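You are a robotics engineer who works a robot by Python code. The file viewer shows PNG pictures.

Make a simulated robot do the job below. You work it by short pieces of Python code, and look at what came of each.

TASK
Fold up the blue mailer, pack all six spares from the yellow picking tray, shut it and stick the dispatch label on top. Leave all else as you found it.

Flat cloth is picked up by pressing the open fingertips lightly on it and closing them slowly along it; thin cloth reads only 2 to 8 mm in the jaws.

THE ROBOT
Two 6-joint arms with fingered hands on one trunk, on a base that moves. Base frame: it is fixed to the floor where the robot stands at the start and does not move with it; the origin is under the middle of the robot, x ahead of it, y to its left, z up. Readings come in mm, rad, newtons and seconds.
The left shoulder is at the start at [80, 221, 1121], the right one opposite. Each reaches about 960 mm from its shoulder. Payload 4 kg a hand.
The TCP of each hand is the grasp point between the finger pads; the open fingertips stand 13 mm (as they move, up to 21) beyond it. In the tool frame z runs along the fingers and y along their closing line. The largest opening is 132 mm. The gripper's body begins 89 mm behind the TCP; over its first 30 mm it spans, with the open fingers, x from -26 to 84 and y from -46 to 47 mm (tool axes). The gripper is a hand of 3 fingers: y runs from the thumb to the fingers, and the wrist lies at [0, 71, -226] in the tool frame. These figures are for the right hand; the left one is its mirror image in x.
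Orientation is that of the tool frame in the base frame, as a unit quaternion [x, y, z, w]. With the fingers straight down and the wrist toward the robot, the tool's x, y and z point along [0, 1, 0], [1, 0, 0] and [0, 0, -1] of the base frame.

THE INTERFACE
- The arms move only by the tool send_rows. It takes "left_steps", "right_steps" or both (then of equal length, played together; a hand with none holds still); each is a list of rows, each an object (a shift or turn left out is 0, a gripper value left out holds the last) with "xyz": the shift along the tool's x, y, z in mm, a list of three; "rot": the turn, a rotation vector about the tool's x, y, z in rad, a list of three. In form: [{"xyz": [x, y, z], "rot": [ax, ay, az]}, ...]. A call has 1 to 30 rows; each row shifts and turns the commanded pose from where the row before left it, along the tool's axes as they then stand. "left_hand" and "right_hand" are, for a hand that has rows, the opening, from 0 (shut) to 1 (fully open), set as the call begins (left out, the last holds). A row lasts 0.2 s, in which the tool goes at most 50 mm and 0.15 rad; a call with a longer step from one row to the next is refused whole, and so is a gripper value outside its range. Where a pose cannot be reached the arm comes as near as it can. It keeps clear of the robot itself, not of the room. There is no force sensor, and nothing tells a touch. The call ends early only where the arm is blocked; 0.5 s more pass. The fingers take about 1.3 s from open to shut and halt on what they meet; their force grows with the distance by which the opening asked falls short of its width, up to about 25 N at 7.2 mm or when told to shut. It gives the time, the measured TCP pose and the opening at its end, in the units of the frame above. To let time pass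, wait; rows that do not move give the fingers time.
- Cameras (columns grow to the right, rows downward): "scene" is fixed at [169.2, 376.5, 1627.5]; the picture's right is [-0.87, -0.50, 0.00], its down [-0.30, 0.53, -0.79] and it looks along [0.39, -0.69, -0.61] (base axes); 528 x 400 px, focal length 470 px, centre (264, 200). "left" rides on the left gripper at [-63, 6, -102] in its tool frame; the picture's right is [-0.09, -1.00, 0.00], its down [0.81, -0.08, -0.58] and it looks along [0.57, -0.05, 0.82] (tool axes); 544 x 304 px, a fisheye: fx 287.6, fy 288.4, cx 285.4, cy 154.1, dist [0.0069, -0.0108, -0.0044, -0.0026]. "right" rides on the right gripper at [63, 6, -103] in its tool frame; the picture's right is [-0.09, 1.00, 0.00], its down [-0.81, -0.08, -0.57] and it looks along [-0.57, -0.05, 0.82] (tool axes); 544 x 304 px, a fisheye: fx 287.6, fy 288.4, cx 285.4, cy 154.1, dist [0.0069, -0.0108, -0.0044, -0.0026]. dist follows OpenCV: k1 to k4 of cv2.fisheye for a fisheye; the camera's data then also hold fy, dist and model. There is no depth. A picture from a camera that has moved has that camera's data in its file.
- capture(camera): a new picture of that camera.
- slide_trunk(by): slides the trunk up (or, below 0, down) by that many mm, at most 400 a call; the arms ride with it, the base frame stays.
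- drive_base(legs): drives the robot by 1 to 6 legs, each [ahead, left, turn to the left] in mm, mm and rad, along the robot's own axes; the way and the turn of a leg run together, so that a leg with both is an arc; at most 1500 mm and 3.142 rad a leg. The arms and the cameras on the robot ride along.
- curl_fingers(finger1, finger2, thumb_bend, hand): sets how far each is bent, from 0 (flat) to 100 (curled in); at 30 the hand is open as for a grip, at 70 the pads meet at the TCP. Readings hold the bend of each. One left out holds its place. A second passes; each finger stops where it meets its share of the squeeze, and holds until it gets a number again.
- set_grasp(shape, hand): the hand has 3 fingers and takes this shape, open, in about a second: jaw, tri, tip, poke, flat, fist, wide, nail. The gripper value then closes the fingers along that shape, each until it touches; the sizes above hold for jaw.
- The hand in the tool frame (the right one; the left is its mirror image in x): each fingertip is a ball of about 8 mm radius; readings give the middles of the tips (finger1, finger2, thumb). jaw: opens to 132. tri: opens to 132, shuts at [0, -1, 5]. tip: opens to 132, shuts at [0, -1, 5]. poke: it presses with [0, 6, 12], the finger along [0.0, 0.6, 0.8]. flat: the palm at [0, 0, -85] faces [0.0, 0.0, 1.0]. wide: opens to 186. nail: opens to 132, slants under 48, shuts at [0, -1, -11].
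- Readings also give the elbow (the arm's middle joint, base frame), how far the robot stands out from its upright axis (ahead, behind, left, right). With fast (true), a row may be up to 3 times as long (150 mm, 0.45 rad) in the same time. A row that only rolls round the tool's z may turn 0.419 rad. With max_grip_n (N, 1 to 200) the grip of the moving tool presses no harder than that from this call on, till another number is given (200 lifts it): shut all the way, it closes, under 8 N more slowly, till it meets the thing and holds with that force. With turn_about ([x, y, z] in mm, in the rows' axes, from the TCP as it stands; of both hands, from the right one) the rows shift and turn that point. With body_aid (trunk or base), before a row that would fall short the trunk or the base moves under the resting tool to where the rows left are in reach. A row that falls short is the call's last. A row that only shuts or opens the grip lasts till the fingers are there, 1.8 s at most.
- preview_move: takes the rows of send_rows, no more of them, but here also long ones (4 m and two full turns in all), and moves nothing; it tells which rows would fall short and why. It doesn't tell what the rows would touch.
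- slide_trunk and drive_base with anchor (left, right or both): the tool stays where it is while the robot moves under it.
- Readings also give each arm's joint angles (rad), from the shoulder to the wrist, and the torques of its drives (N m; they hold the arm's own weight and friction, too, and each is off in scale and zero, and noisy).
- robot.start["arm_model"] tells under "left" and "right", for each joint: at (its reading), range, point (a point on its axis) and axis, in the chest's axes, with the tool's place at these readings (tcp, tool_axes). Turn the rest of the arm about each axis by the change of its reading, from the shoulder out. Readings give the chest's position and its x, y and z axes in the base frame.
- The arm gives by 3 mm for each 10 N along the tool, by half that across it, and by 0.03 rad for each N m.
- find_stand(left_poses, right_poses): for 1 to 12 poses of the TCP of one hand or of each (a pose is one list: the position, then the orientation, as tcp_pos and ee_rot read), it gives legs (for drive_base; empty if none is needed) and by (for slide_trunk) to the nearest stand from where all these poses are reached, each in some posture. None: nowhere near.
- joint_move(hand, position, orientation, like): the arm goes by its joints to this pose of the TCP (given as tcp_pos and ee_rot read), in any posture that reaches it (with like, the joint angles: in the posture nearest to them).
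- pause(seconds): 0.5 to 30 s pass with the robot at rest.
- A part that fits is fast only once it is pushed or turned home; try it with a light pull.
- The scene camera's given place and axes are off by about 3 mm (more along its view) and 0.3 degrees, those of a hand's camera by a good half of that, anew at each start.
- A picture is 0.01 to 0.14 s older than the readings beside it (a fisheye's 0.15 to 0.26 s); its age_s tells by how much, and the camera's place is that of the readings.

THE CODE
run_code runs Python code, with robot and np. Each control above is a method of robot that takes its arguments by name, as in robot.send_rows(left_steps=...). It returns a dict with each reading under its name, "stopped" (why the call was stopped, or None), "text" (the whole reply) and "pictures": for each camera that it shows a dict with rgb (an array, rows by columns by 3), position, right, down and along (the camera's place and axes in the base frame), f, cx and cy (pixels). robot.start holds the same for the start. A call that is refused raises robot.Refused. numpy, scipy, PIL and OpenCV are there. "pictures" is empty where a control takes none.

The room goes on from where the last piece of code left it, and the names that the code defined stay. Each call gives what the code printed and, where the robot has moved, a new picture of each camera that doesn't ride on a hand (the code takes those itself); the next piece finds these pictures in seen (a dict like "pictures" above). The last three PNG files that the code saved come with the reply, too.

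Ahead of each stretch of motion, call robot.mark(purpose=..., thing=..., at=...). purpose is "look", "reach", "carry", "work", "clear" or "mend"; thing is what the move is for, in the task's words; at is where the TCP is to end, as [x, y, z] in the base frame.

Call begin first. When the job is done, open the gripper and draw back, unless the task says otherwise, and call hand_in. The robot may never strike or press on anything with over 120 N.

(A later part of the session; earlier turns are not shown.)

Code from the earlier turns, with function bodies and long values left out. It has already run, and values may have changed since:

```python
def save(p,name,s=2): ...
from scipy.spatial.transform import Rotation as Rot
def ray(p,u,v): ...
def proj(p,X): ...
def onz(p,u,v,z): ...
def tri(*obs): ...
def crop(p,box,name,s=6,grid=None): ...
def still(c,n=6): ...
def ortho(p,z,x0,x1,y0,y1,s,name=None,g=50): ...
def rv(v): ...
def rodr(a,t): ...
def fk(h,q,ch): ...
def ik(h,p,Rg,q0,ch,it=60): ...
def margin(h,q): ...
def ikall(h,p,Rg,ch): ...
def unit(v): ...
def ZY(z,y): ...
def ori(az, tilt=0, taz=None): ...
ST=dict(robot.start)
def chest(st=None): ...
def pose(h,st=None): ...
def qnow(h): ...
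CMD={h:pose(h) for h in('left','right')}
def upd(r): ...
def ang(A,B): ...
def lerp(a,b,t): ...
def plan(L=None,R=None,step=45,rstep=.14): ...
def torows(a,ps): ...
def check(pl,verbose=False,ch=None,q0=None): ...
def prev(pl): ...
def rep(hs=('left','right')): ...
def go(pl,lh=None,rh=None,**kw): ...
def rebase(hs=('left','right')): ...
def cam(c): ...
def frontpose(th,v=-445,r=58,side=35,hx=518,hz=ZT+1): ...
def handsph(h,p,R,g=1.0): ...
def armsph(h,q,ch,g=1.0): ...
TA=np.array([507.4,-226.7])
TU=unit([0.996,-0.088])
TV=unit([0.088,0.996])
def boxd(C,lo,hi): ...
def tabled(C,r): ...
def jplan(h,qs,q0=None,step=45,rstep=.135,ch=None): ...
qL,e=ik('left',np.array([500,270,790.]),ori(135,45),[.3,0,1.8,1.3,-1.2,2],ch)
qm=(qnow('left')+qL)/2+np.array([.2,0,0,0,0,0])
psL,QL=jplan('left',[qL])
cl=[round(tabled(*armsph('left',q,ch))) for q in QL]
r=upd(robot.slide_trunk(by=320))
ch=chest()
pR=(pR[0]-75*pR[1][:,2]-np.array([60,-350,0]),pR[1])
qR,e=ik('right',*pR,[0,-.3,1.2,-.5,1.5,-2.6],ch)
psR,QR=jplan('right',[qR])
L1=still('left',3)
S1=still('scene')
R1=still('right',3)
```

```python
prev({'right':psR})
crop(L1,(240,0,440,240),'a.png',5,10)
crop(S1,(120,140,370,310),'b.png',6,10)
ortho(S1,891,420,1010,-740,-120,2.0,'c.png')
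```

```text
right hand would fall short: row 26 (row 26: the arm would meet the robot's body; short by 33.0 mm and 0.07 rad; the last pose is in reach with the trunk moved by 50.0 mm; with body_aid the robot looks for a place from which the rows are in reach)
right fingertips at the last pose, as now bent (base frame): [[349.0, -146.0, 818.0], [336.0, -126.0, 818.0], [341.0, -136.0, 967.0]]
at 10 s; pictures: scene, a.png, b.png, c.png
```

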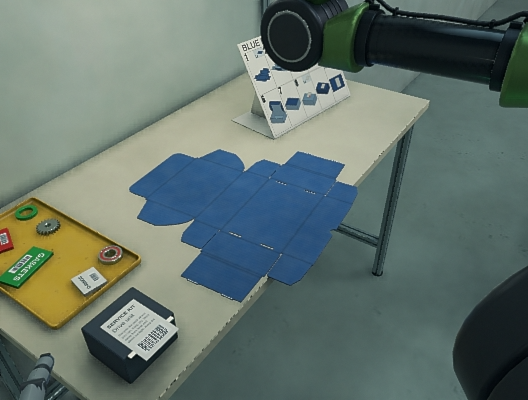

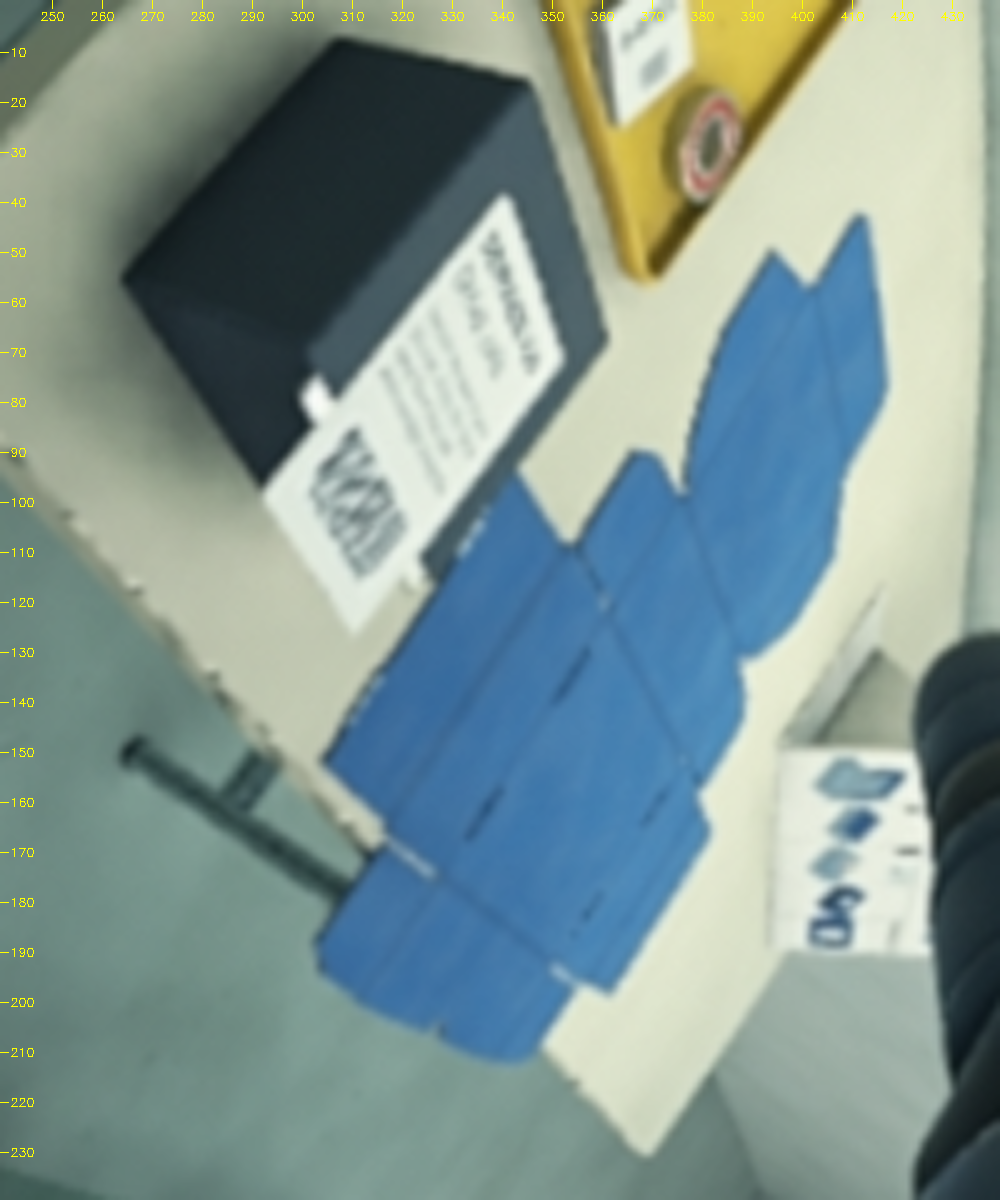

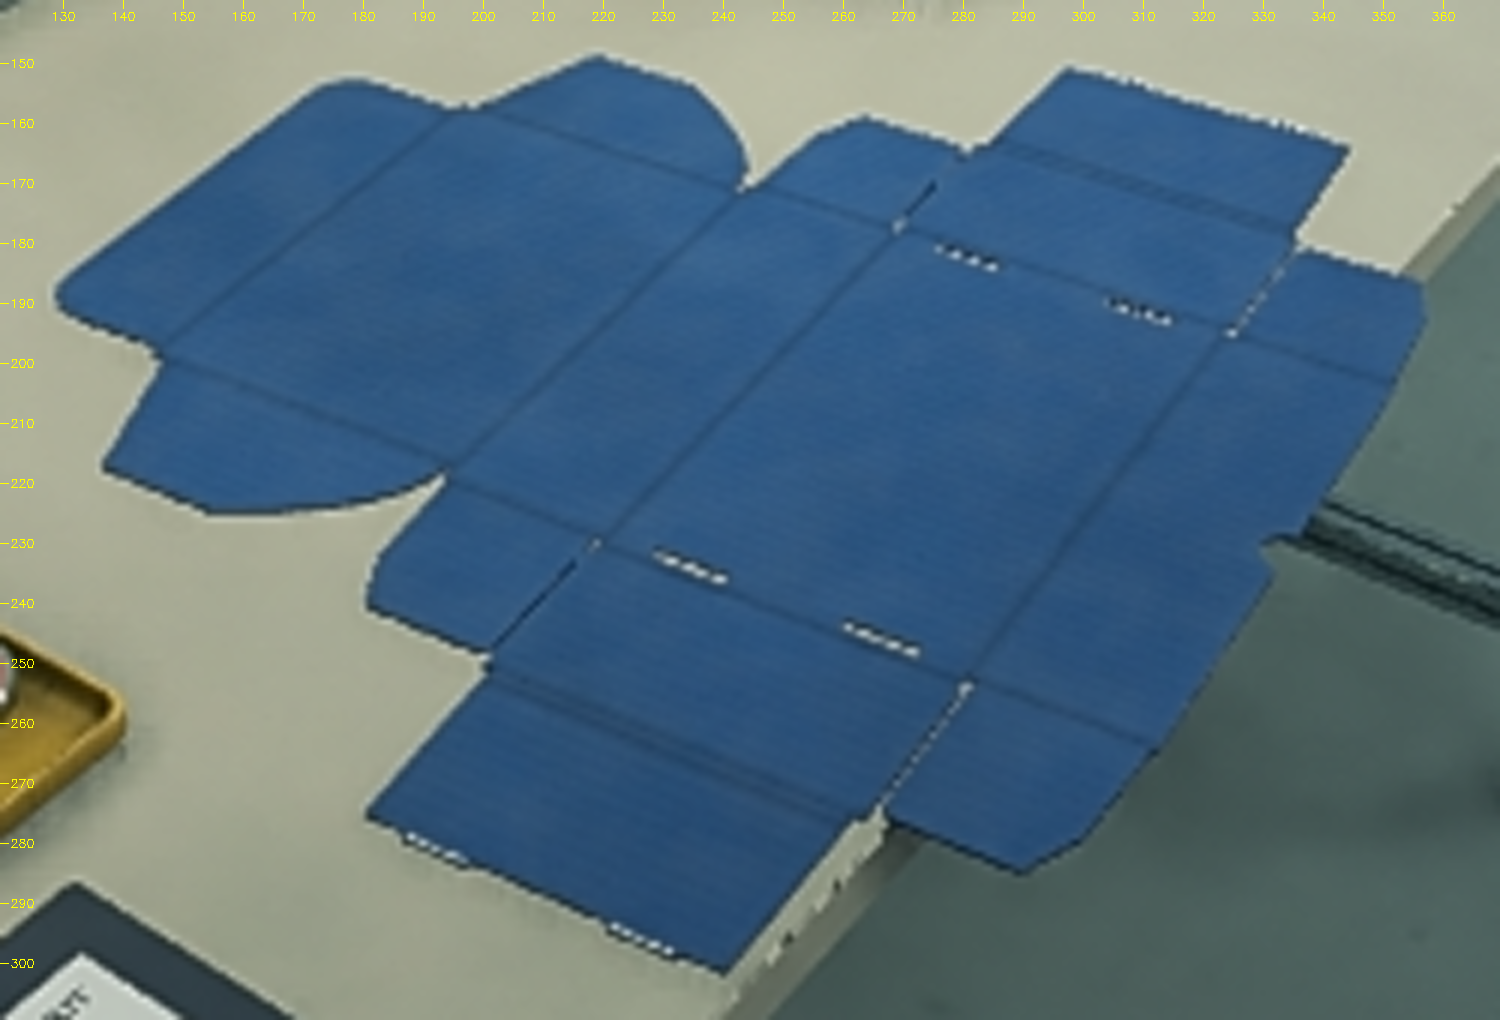

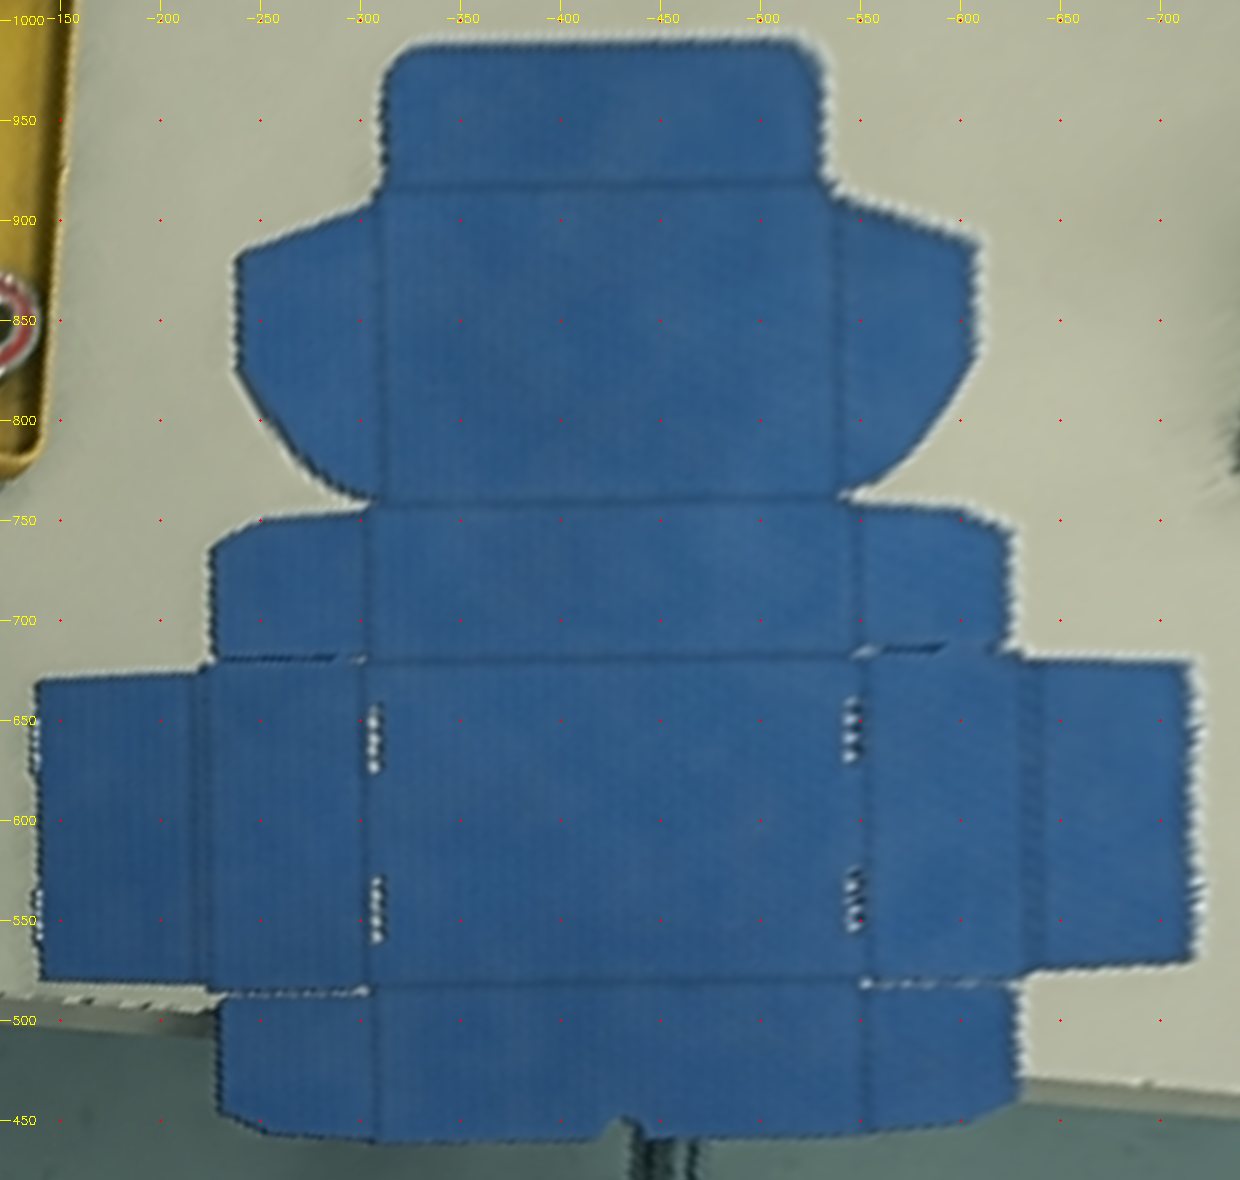

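```python
for a,b in[((240.3,301.7),(304,152.3)),((180.5,275.3),(343,93)),((136.7,217.3),(394,49.3)),((344.3,164),(361.5,198.5)),((146.3,360.7),(292,98.5)),((178.3,328.3),(310,126.5)),((99.7,326.5),(340.5,38)),((133,298.3),(352.5,71)),((129.7,383.3),(264,55.5)),((80.7,328.5),(345,15.5))]:
    print(tri((S1,*a),(L1,*b)))
pR=(np.array([350,-200,893.]),frontpose(0)[1])
qR,e=ik('right',*pR,[0,-.3,1.2,-.5,1.5,-2.6],ch);print(pR[0],qR,e)
psR,QR=jplan('right',[qR])
print([round(tabled(*armsph('right',q,ch))) for q in QR])
prev({'right':psR})
```

```text
(array([ 528.11, -151.25,  876.97]), [1.0, 1.0])
(array([ 680.89, -149.05,  877.  ]), [1.8, 1.8])
(array([ 898.62, -252.26,  875.87]), [1.1, 1.1])
(array([ 540.84, -745.29,  872.03]), [1.0, 1.0])
(array([559.94,  82.73, 952.65]), [1.2, 1.2])
(array([553.87,   5.78, 951.68]), [0.2, 0.2])
(array([674.75,  71.79, 953.22]), [0.5, 0.5])
(array([669.41,  -5.86, 952.39]), [1.0, 1.0])
(array([595.32, 100.59, 881.69]), [0.6, 0.6])
(array([702.11,  90.35, 950.88]), [0.4, 0.4])
[ 350. -200.  893.] [ 0.91 -0.35  1.2  -0.98  1.98 -2.18] 0.04309536949033026
[443, 419, 395, 372, 350, 329, 312, 295, 282, 272, 266, 265, 267, 264, 243, 211, 159, 119, 96, 93, 62, 50, 70, 100, 128]
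every row is in reach
right fingertips at the last pose, as now bent (base frame): [[361.0, -207.0, 820.0], [347.0, -188.0, 820.0], [353.0, -198.0, 969.0]]
at 10 s; pictures: scene
```

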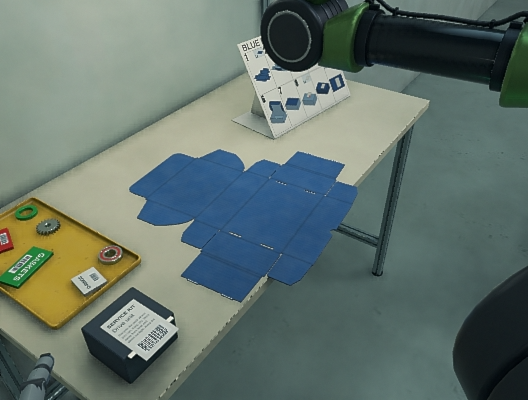

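```python
ZT=877
pR=(np.array([362,-175,880.]),frontpose(0)[1])
qR,e=ik('right',*pR,[0,-.3,1.2,-.5,1.5,-2.6],ch);print(pR[0],qR,e)
psR,QR=jplan('right',[qR])
cl=[round(tabled(*armsph('right',q,ch))) for q in QR];print(cl)
t=robot.preview_move(right_steps=torows(CMD['right'],psR))['text'];print(t)
assert 'every row' in t and min(cl)>35
robot.mark(purpose='reach',thing='front wall of the blue mailer',at=[402,-540,880])
r=go({'right':psR},rh=0.6)
assert not r['stopped']
r=upd(robot.drive_base(legs=[[40,-365,0]]));print(r['text'])
rebase()
L2=still('left',3);save(L2,'a.png');S2=still('scene');save(S2,'b.png',2);R2=still('right',3);save(R2,'c.png')
```

```text
[ 362. -175.  880.] [ 0.72 -0.34  1.14 -0.9   1.89 -2.32] 0.0006165447119399677
[444, 421, 397, 375, 354, 334, 315, 299, 285, 273, 266, 261, 261, 261, 243, 216, 173, 123, 83, 61, 68, 45, 29, 56, 87, 118]
every row is in reach
right fingertips at the last pose, as now bent (base frame): [[373.0, -183.0, 807.0], [359.0, -163.0, 807.0], [365.0, -173.0, 956.0]]
Traceback (most recent call last):
  File "code14", line 8, in <module>
    assert 'every row' in t and min(cl)>35
           ^^^^^^^^^^^^^^^^^^^^^^^^^^^^^^^
AssertionError
at 10 s; pictures: scene
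```

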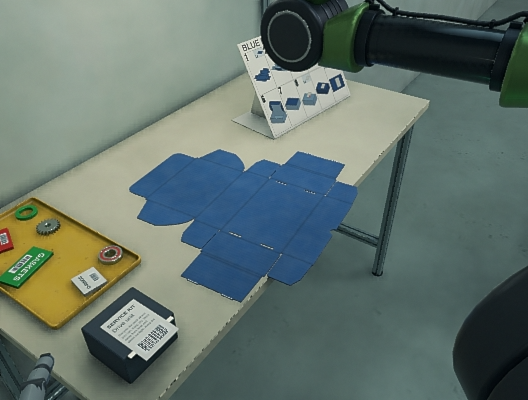

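```python
def tabled(C,r):
    L=np.c_[(C[:,:2]-TA-[6,-11])@TU,(C[:,:2]-TA-[6,-11])@TV,C[:,2]]
    return (boxd(L,np.array([-4,-1100,845]),np.array([750,402,ZT]))-r).min()
cl=[]
for q in QR:
    C,rr=armsph('right',q,ch,.6);cl.append(round(min(tabled(C,rr),(boxd(C,np.array([440,-660,875]),np.array([530,-235,880]))-rr).min())))
print(cl);assert min(cl)>30
robot.mark(purpose='reach',thing='front wall of the blue mailer',at=[402,-540,880])
r=go({'right':psR},rh=0.6)
assert not r['stopped']
r=upd(robot.drive_base(legs=[[40,-365,0]]));print(r['text'])
rebase()
L2=still('left',3);save(L2,'a.png');S2=still('scene');save(S2,'b.png',2);R2=still('right',3);save(R2,'c.png')
```

```text
[453, 428, 404, 381, 358, 337, 316, 297, 281, 266, 255, 246, 242, 241, 237, 216, 183, 132, 87, 50, 40, 59, 41, 19, 47, 87]
Traceback (most recent call last):
  File "code15", line 8, in <module>
    print(cl);assert min(cl)>30
                     ^^^^^^^^^^
AssertionError
at 10 s; pictures: none, as the robot has not moved
```

```python
def clr(QR):
    cl=[]
    for q in QR:
        C,rr=armsph('right',q,ch,.6);cl.append(round(min(tabled(C,rr),(boxd(C,np.array([440,-660,875]),np.array([530,-235,880]))-rr).min())))
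    return cl
ok=False
for d in ([0,-.05,.05,0,.05,0],[0,-.1,.1,0,.1,0],[0,-.15,.2,0,.1,0]):
    psR,QR=jplan('right',[(qnow('right')+qR)/2+np.array(d),qR]);cl=clr(QR)
    t=robot.preview_move(right_steps=torows(CMD['right'],psR))['text'];print(d,min(cl),t[:150])
    if min(cl)>30 and 'every row' in t: ok=True;break
assert ok
robot.mark(purpose='reach',thing='front wall of the blue mailer',at=[402,-540,880])
r=go({'right':psR},rh=0.6)
assert not r['stopped']
r=upd(robot.drive_base(legs=[[40,-365,0]]));print(r['text'])
rebase()
L2=still('left',3);save(L2,'a.png');S2=still('scene');save(S2,'b.png',2);R2=still('right',3);save(R2,'c.png')
```

```text
[0, -0.05, 0.05, 0, 0.05, 0] 24 every row is in reach
right fingertips at the last pose, as now bent (base frame): [[373.0, -183.0, 807.0], [359.0, -163.0, 807.0], [365.0, -173.0, 95
[0, -0.1, 0.1, 0, 0.1, 0] 30 every row is in reach
right fingertips at the last pose, as now bent (base frame): [[373.0, -182.0, 807.0], [360.0, -163.0, 807.0], [365.0, -173.0, 95
[0, -0.15, 0.2, 0, 0.1, 0] 34 every row is in reach
right fingertips at the last pose, as now bent (base frame): [[373.0, -182.0, 807.0], [359.0, -163.0, 807.0], [365.0, -173.0, 95
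right tcp [ 362.8 -175.1  881. ] dev [ 0.8 -0.1  1. ] rotdev [0.001, -0.005, -0.003] grip 78.7 q [ 0.71 -0.35  1.15 -0.89  1.89 -2.32]
time: 18.7
left_tcp_pos: [537.5, -89.2, 1109.1]
left_ee_rot: [-0.352, 0.854, -0.354, 0.146]
left_grip_width: 131.9
left_shape: jaw
left_bend: [30.0, 30.0, 30.0]
left_fingertips: [[-12.0, 73.6, 5.0], [11.3, 74.3, 4.4], [-0.1, -74.7, 4.3]]
left_joint angles: [0.635, -0.03, 0.0, 2.176, 1.417, -1.496, 2.157]
left_joint torques: [0.01, 6.97, 0.76, 6.97, 0.81, 0.6, -0.08]
left_elbow: [139.8, -127.1, 1062.9]
right_tcp_pos: [402.4, -537.1, 882.7]
right_ee_rot: [-0.627, 0.325, -0.329, 0.627]
right_grip_width: 78.7
right_shape: jaw
right_bend: [46.0, 46.0, 47.0]
right_fingertips: [[11.6, 46.4, 5.2], [-12.2, 47.3, 4.9], [-0.5, -49.1, 3.2]]
right_joint angles: [0.719, -0.347, 0.0, 1.152, -0.897, 1.894, -2.314]
right_joint torques: [-2.57, 1.74, -0.67, 4.0, 0.68, 0.79, -0.06]
right_elbow: [52.8, -526.1, 1079.4]
trunk travel left (down, up): [-693.0, 147.0]
robot x, y, heading: [39.5, -362.4, 0.003]
stands out: [552.0, 290.0, 488.0, 366.0]
chest position: [40.2, -359.9, 1440.4]
chest axes: [[1.0, 0.0002, -0.0007], [-0.0002, 1.0, -0.0024], [0.0007, 0.0024, 1.0]]
at 19 s; pictures: scene, a.png, b.png, c.png
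```

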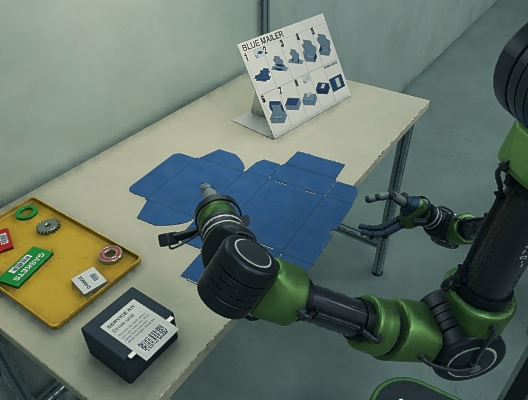

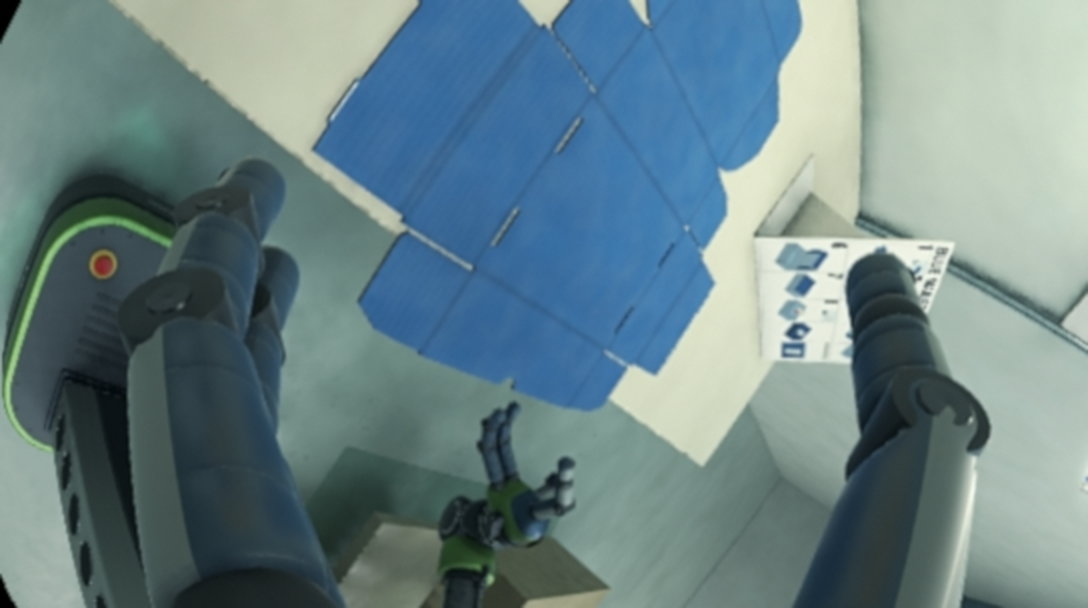

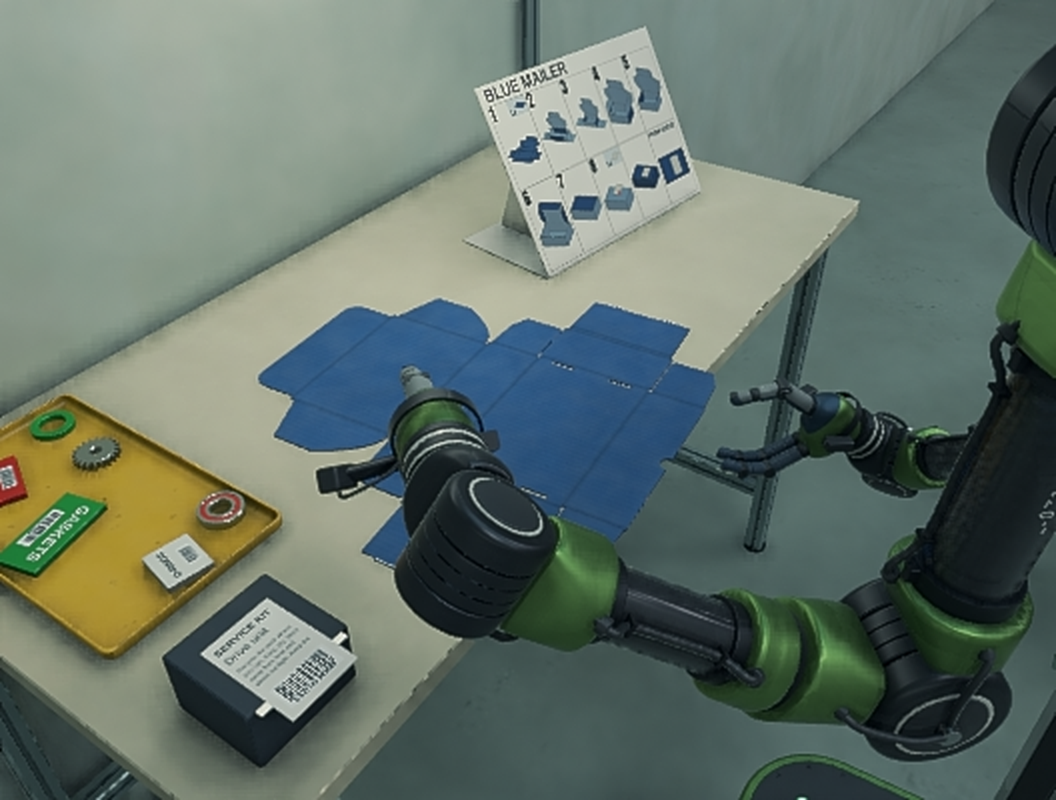

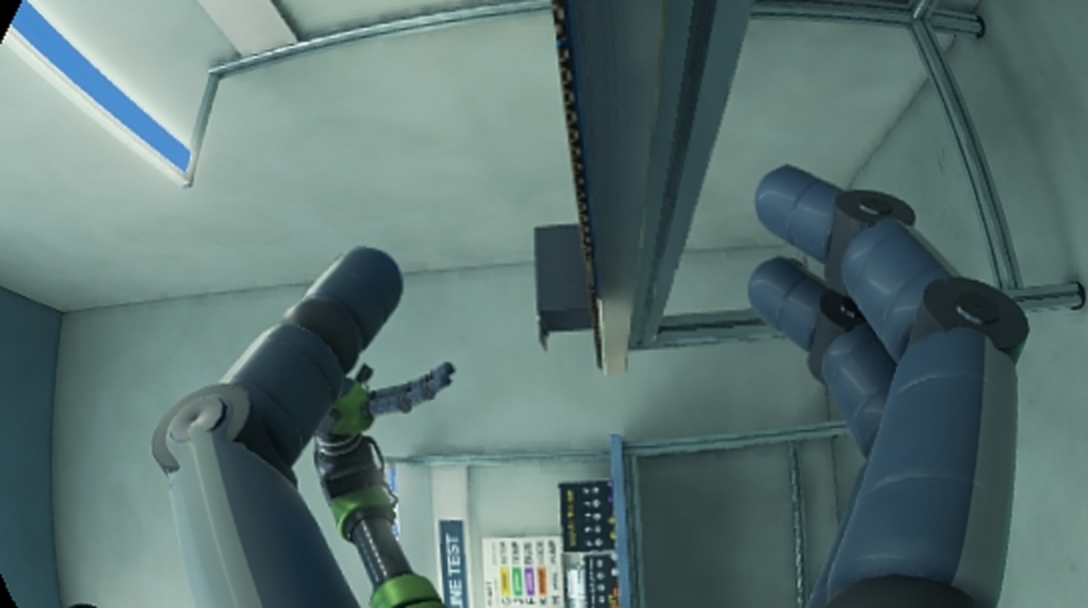

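```python
print(L2['position'],proj(S2,L2['position']),R2['position'],proj(S2,R2['position']))
for h in('left','right'):
    p,R=pose(h);T=np.array([p+R@np.array(t) for t in ST[h+'_fingertips']]);print(h,T,proj(S2,T),proj(L2,T),proj(R2,T))
crop(R2,(230,0,380,200),'a.png',6,10)
crop(L2,(140,0,410,270),'b.png',5,10)
crop(S2,(340,170,500,260),'c.png',8,10)
```

```text
[ 527.3    9.5 1175.9] [[173.92 239.09]] [ 353.9 -648.   875.3] [[396.54 199.63]]
left [[ 511.86  -46.34 1053.49]
 [ 494.68  -62.11 1053.42]
 [ 576.91 -128.75 1158.91]] [[211.24 277.42]
 [225.21 275.16]
 [203.28 188.8 ]] [[125.57  96.24]
 [132.34 140.91]
 [439.99 145.23]] [[222.03 184.63]
 [219.94 190.59]
 [165.76 147.66]]
right [[ 413.54 -543.76  836.37]
 [ 399.67 -524.42  835.35]
 [ 404.49 -534.73  931.81]] [[359.08 225.94]
 [361.48 232.33]
 [366.11 199.49]] [[257.17 205.22]
 [248.97 208.49]
 [282.59 233.02]] [[387.37  99.02]
 [384.83 145.61]
 [176.28 142.84]]
at 19 s; pictures: a.png, b.png, c.png
```

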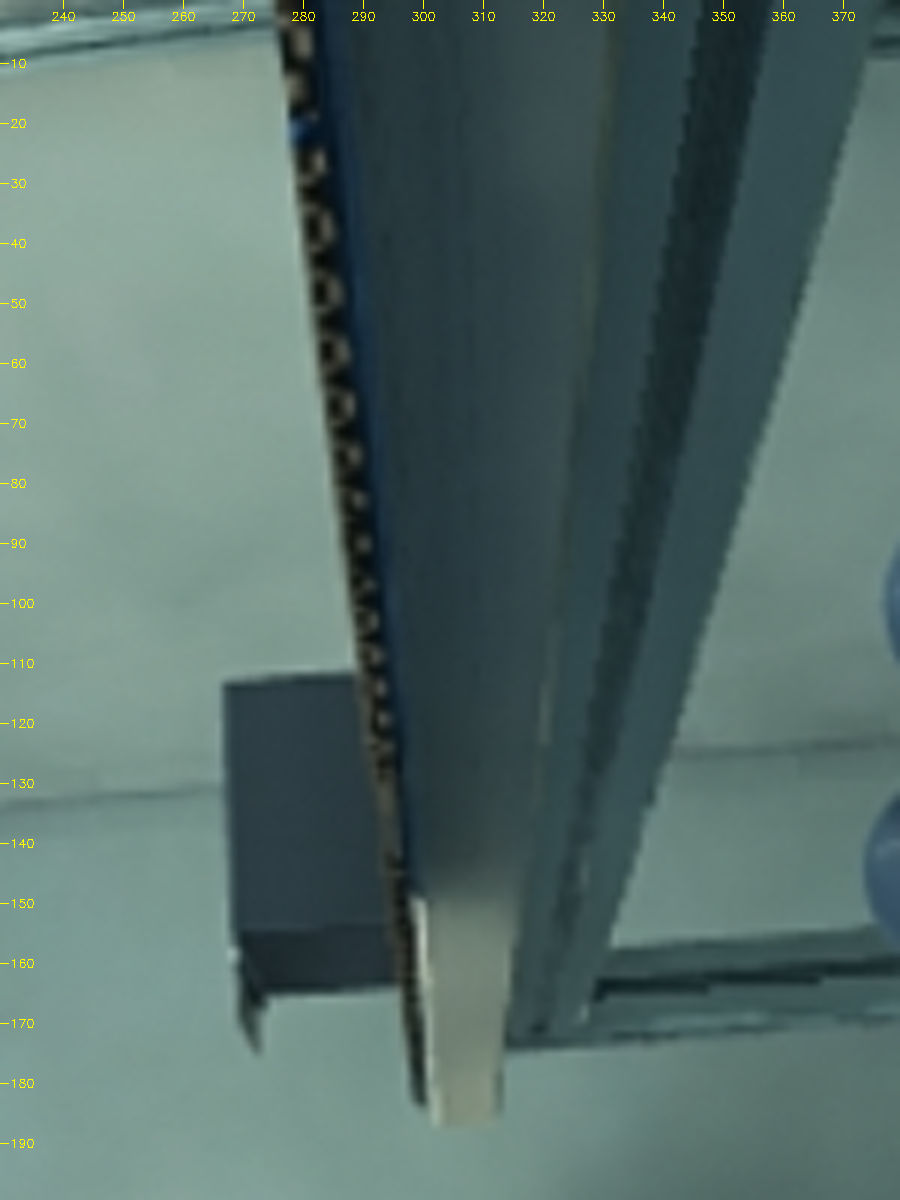

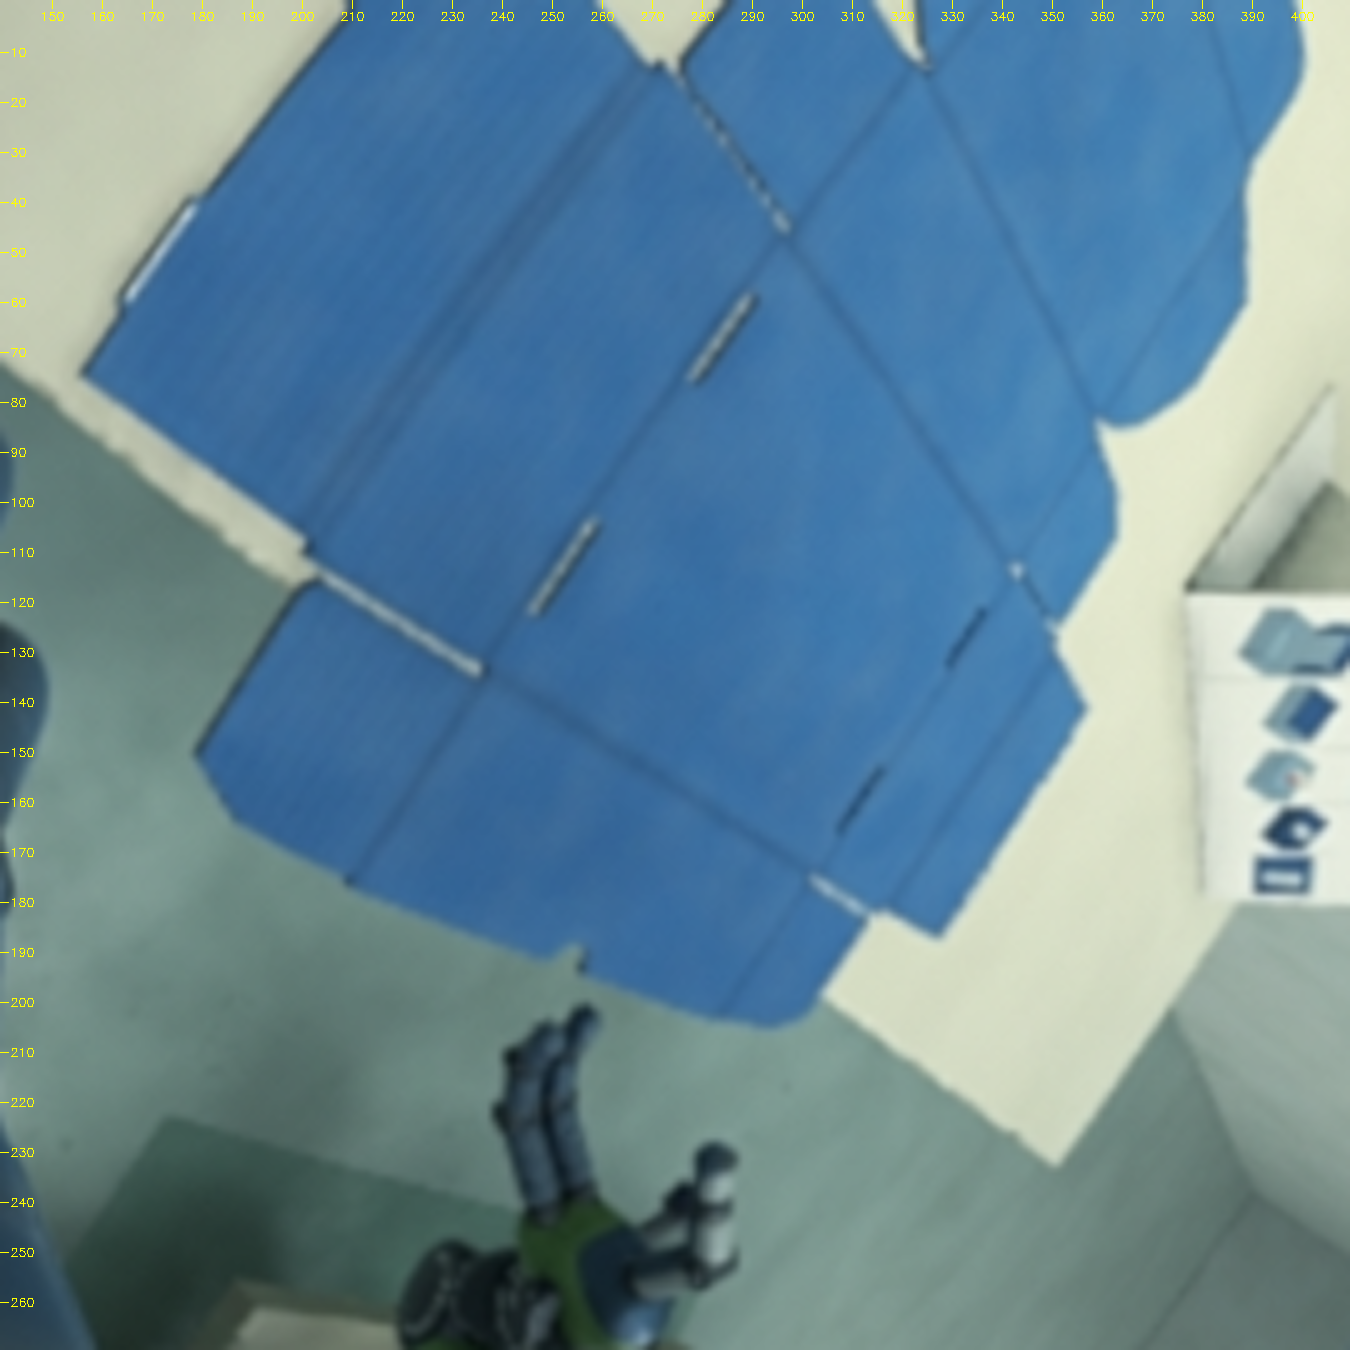

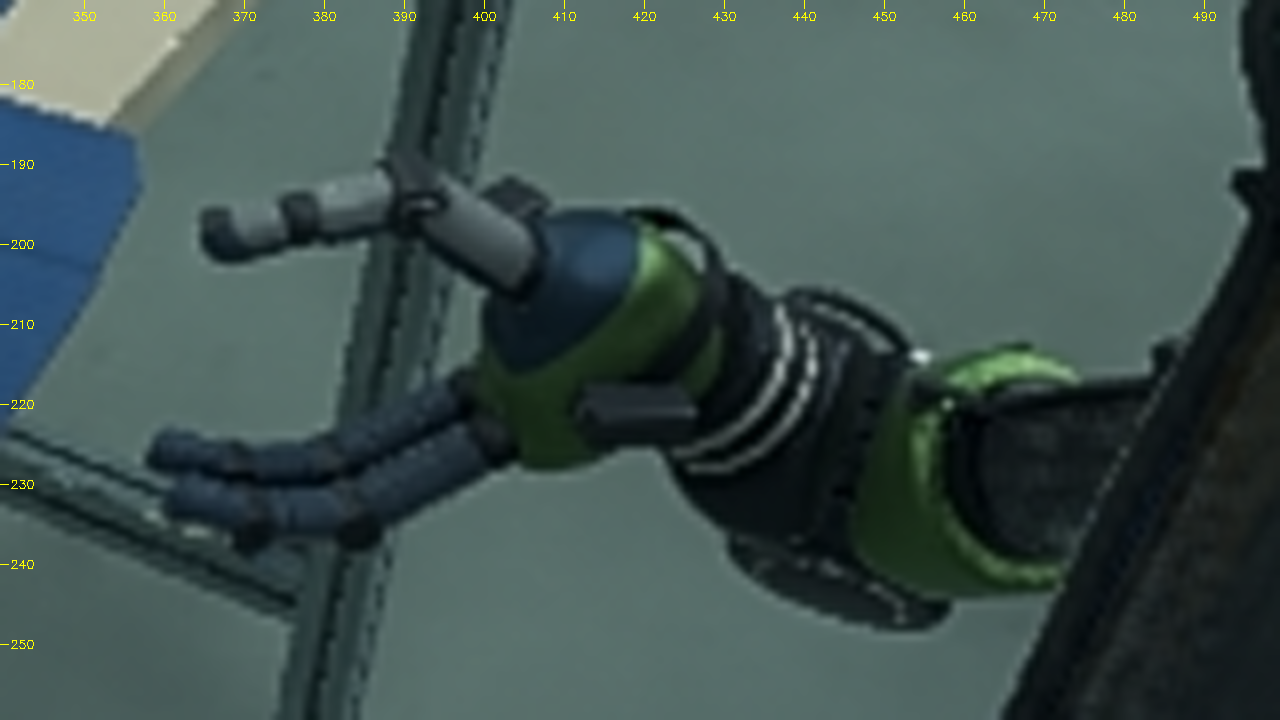

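```python
for a,b in[((240.3,301.7),(156,74.5)),((280.5,253.7),(236.5,134)),((219,230),(297,46)),((324.7,195),(301.5,175)),((269.3,177),(343,113.3)),((344.3,164),(327.5,187.5)),((193.7,218.3),(324.7,13.5))]:
    print(tri((S1,*a),(L2,*b)),tri((S1,a[0]+.5,a[1]+.5),(L2,b[0]+.5,b[1]+.5)))
def onx(p,u,v,x):
    o,d=ray(p,u,v); return o+d*(x-o[0])/d[0]
for u,v in[(277,10),(281.8,10),(281.5,50),(286.5,50),(288,100),(292,100),(297,150),(294.7,150)]: print(onx(R2,u,v,447))
print('table top/bottom',onx(R2,298,150,505),onx(R2,315,150,505),onx(R2,329,50,484),onx(R2,362,50,495),onx(R2,299,50,480))
ortho(L2,881,420,860,-760,-120,2.2,'a.png')
ortho(S1,881,420,1020,-760,-120,2.2,'b.png')
```

```text
(array([ 526.84, -146.59,  878.23]), [2.8, 2.8]) (array([ 526.85, -148.89,  874.74]), [2.4, 2.4])
(array([ 523.13, -317.11,  873.67]), [0.9, 0.9]) (array([ 522.69, -319.1 ,  871.98]), [0.1, 0.1])
(array([ 701.29, -328.45,  859.47]), [1.0, 1.0]) (array([ 701.26, -330.12,  858.12]), [0.2, 0.2])
(array([ 527.7 , -577.44,  870.11]), [1.3, 1.3]) (array([ 526.63, -577.27,  870.65]), [0.2, 0.2])
(array([ 703.52, -585.92,  865.15]), [0.6, 0.6]) (array([ 701.03, -582.73,  867.62]), [2.0, 2.0])
(array([ 538.86, -741.85,  873.55]), [0.2, 0.2]) (array([ 537.44, -740.07,  875.03]), [1.4, 1.4])
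(array([ 797.24, -349.89,  843.82]), [0.6, 0.6]) (array([ 786.48, -338.02,  856.03]), [1.7, 1.7])
[ 447.   -566.22  880.28]
[ 447.   -565.97  878.31]
[ 447.   -539.83  880.64]
[ 447.   -539.51  878.22]
[ 447.   -491.32  880.66]
[ 447.   -490.94  878.15]
[ 447.   -401.4   878.25]
[ 447.   -401.82  880.34]
table top/bottom [ 505.   -247.47  878.6 ] [ 505.   -242.36  853.1 ] [ 484.   -493.42  850.18] [ 495.   -478.96  822.39] [ 480.   -500.06  871.04]
at 19 s; pictures: a.png, b.png
```

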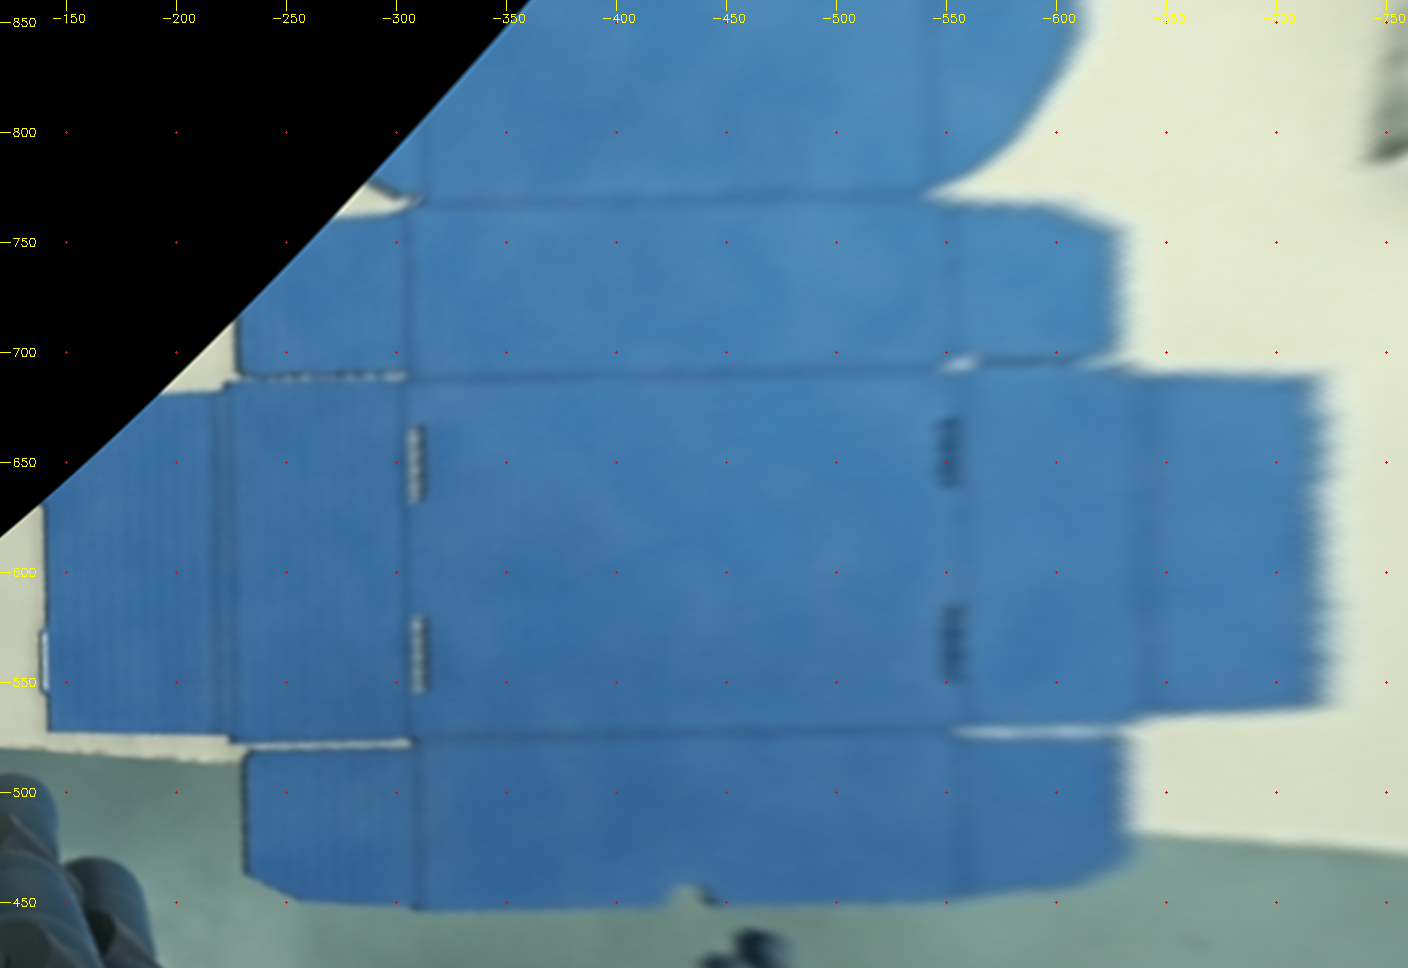

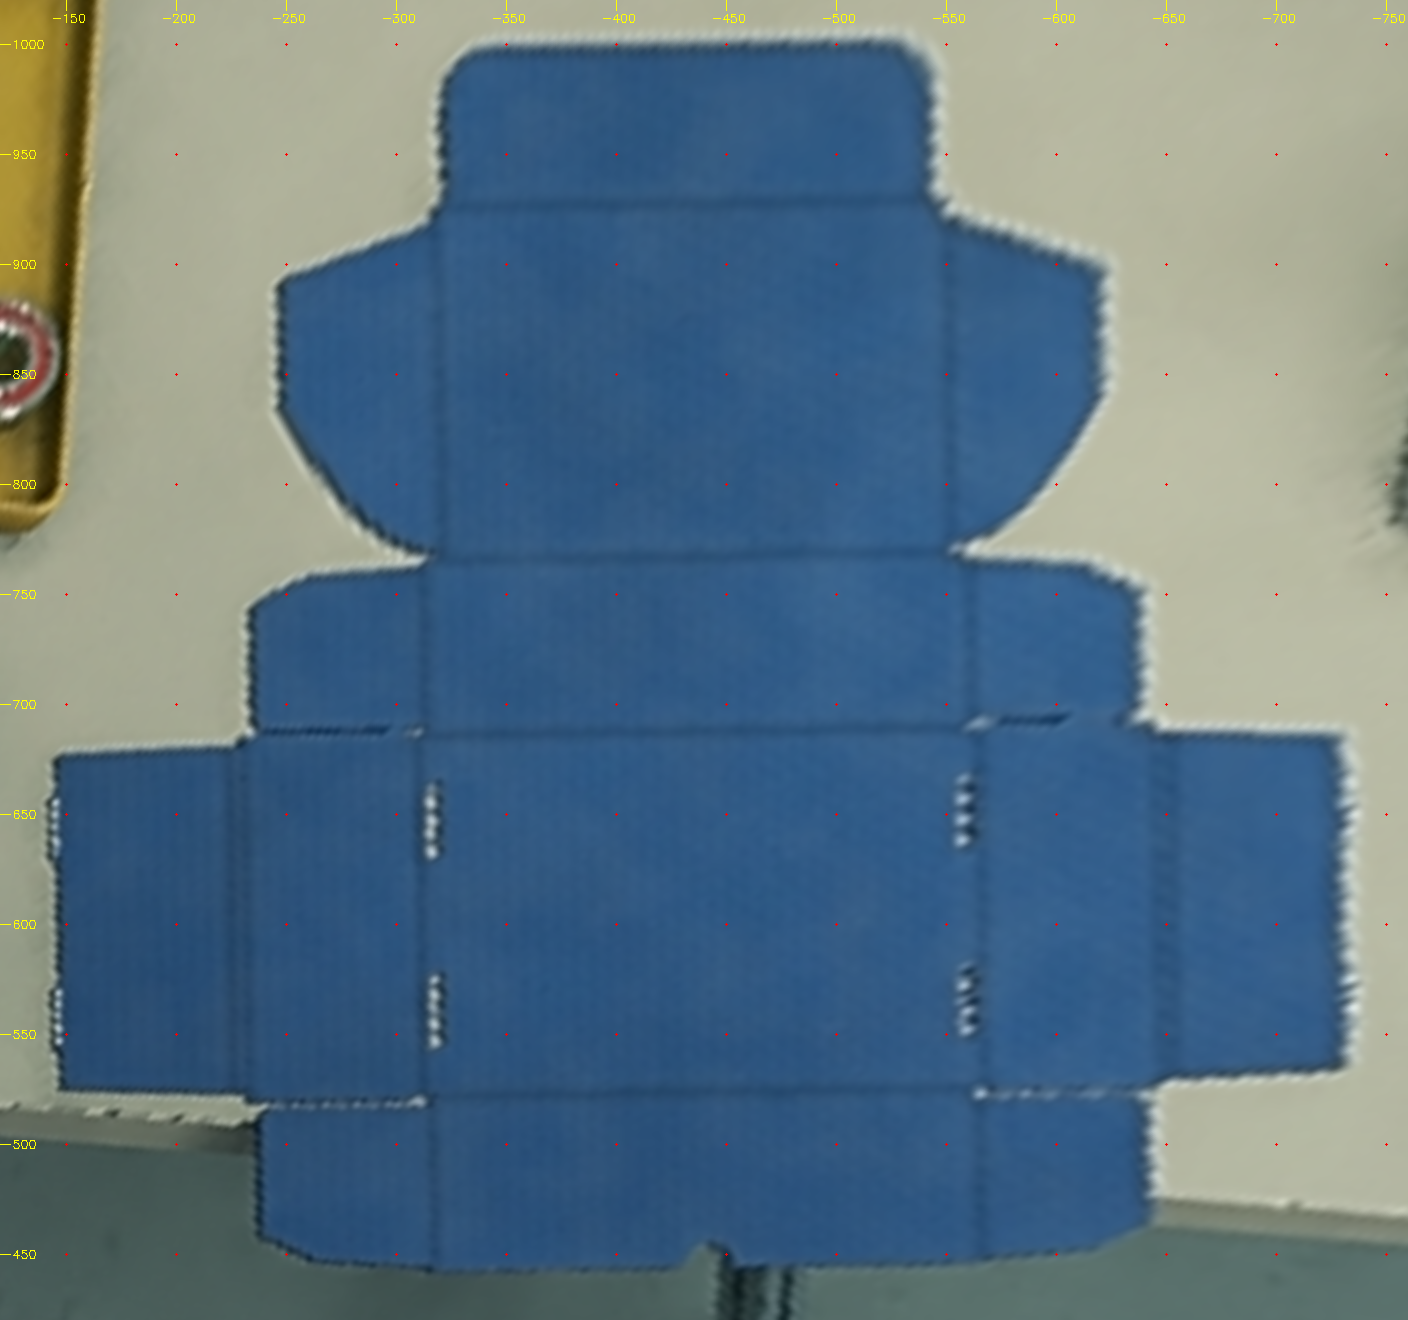

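```python
ZT=878.0
YAW=np.radians(0.9)
def Rz(a): return rv([0,0,a])
def frontpose(th,hinge=(524.5,-462,879.5),r=61,side=35,yaw=YAW):
    t=np.radians(th);d=np.array([-np.cos(t),0,np.sin(t)]);n=np.array([np.sin(t),0,np.cos(t)]);s=np.radians(side)
    return np.array(hinge,float)+Rz(yaw)@d*r, Rz(yaw)@ZY(-d*np.cos(s)+np.array([0,1,0])*np.sin(s),-n)
g=frontpose(0)
pl=plan(R=[g],step=25);check(pl)
robot.mark(purpose='reach',thing='front wall of the blue mailer',at=g[0].round().tolist())
r=go(pl,rh=0.3)
R3=cam('right');save(R3,'a.png');L3=cam('left');crop(L3,(180,130,380,300),'b.png',5,10);print(ST['right_fingertips'],ST['right_bend'])
```

```text
right rows 4 margin 0.22 err 0.0 jump 0.20 |q6|min 1.58 elbow zmin 1069 q [ 0.08 -0.26  1.08 -0.52  1.58 -2.64]
right tcp [ 463.  -465.9  879.4] dev [-0.5 -2.9 -0.1] rotdev [0.001, -0.004, 0.002] grip 38.9 q [ 0.08 -0.27  1.09 -0.52  1.59 -2.65]
[[12.1, 27.6, 4.8], [-12.7, 26.9, 4.9], [0.1, -29.3, 3.0]] [58.0, 58.0, 58.0]
at 20 s; pictures: scene, a.png, b.png
```

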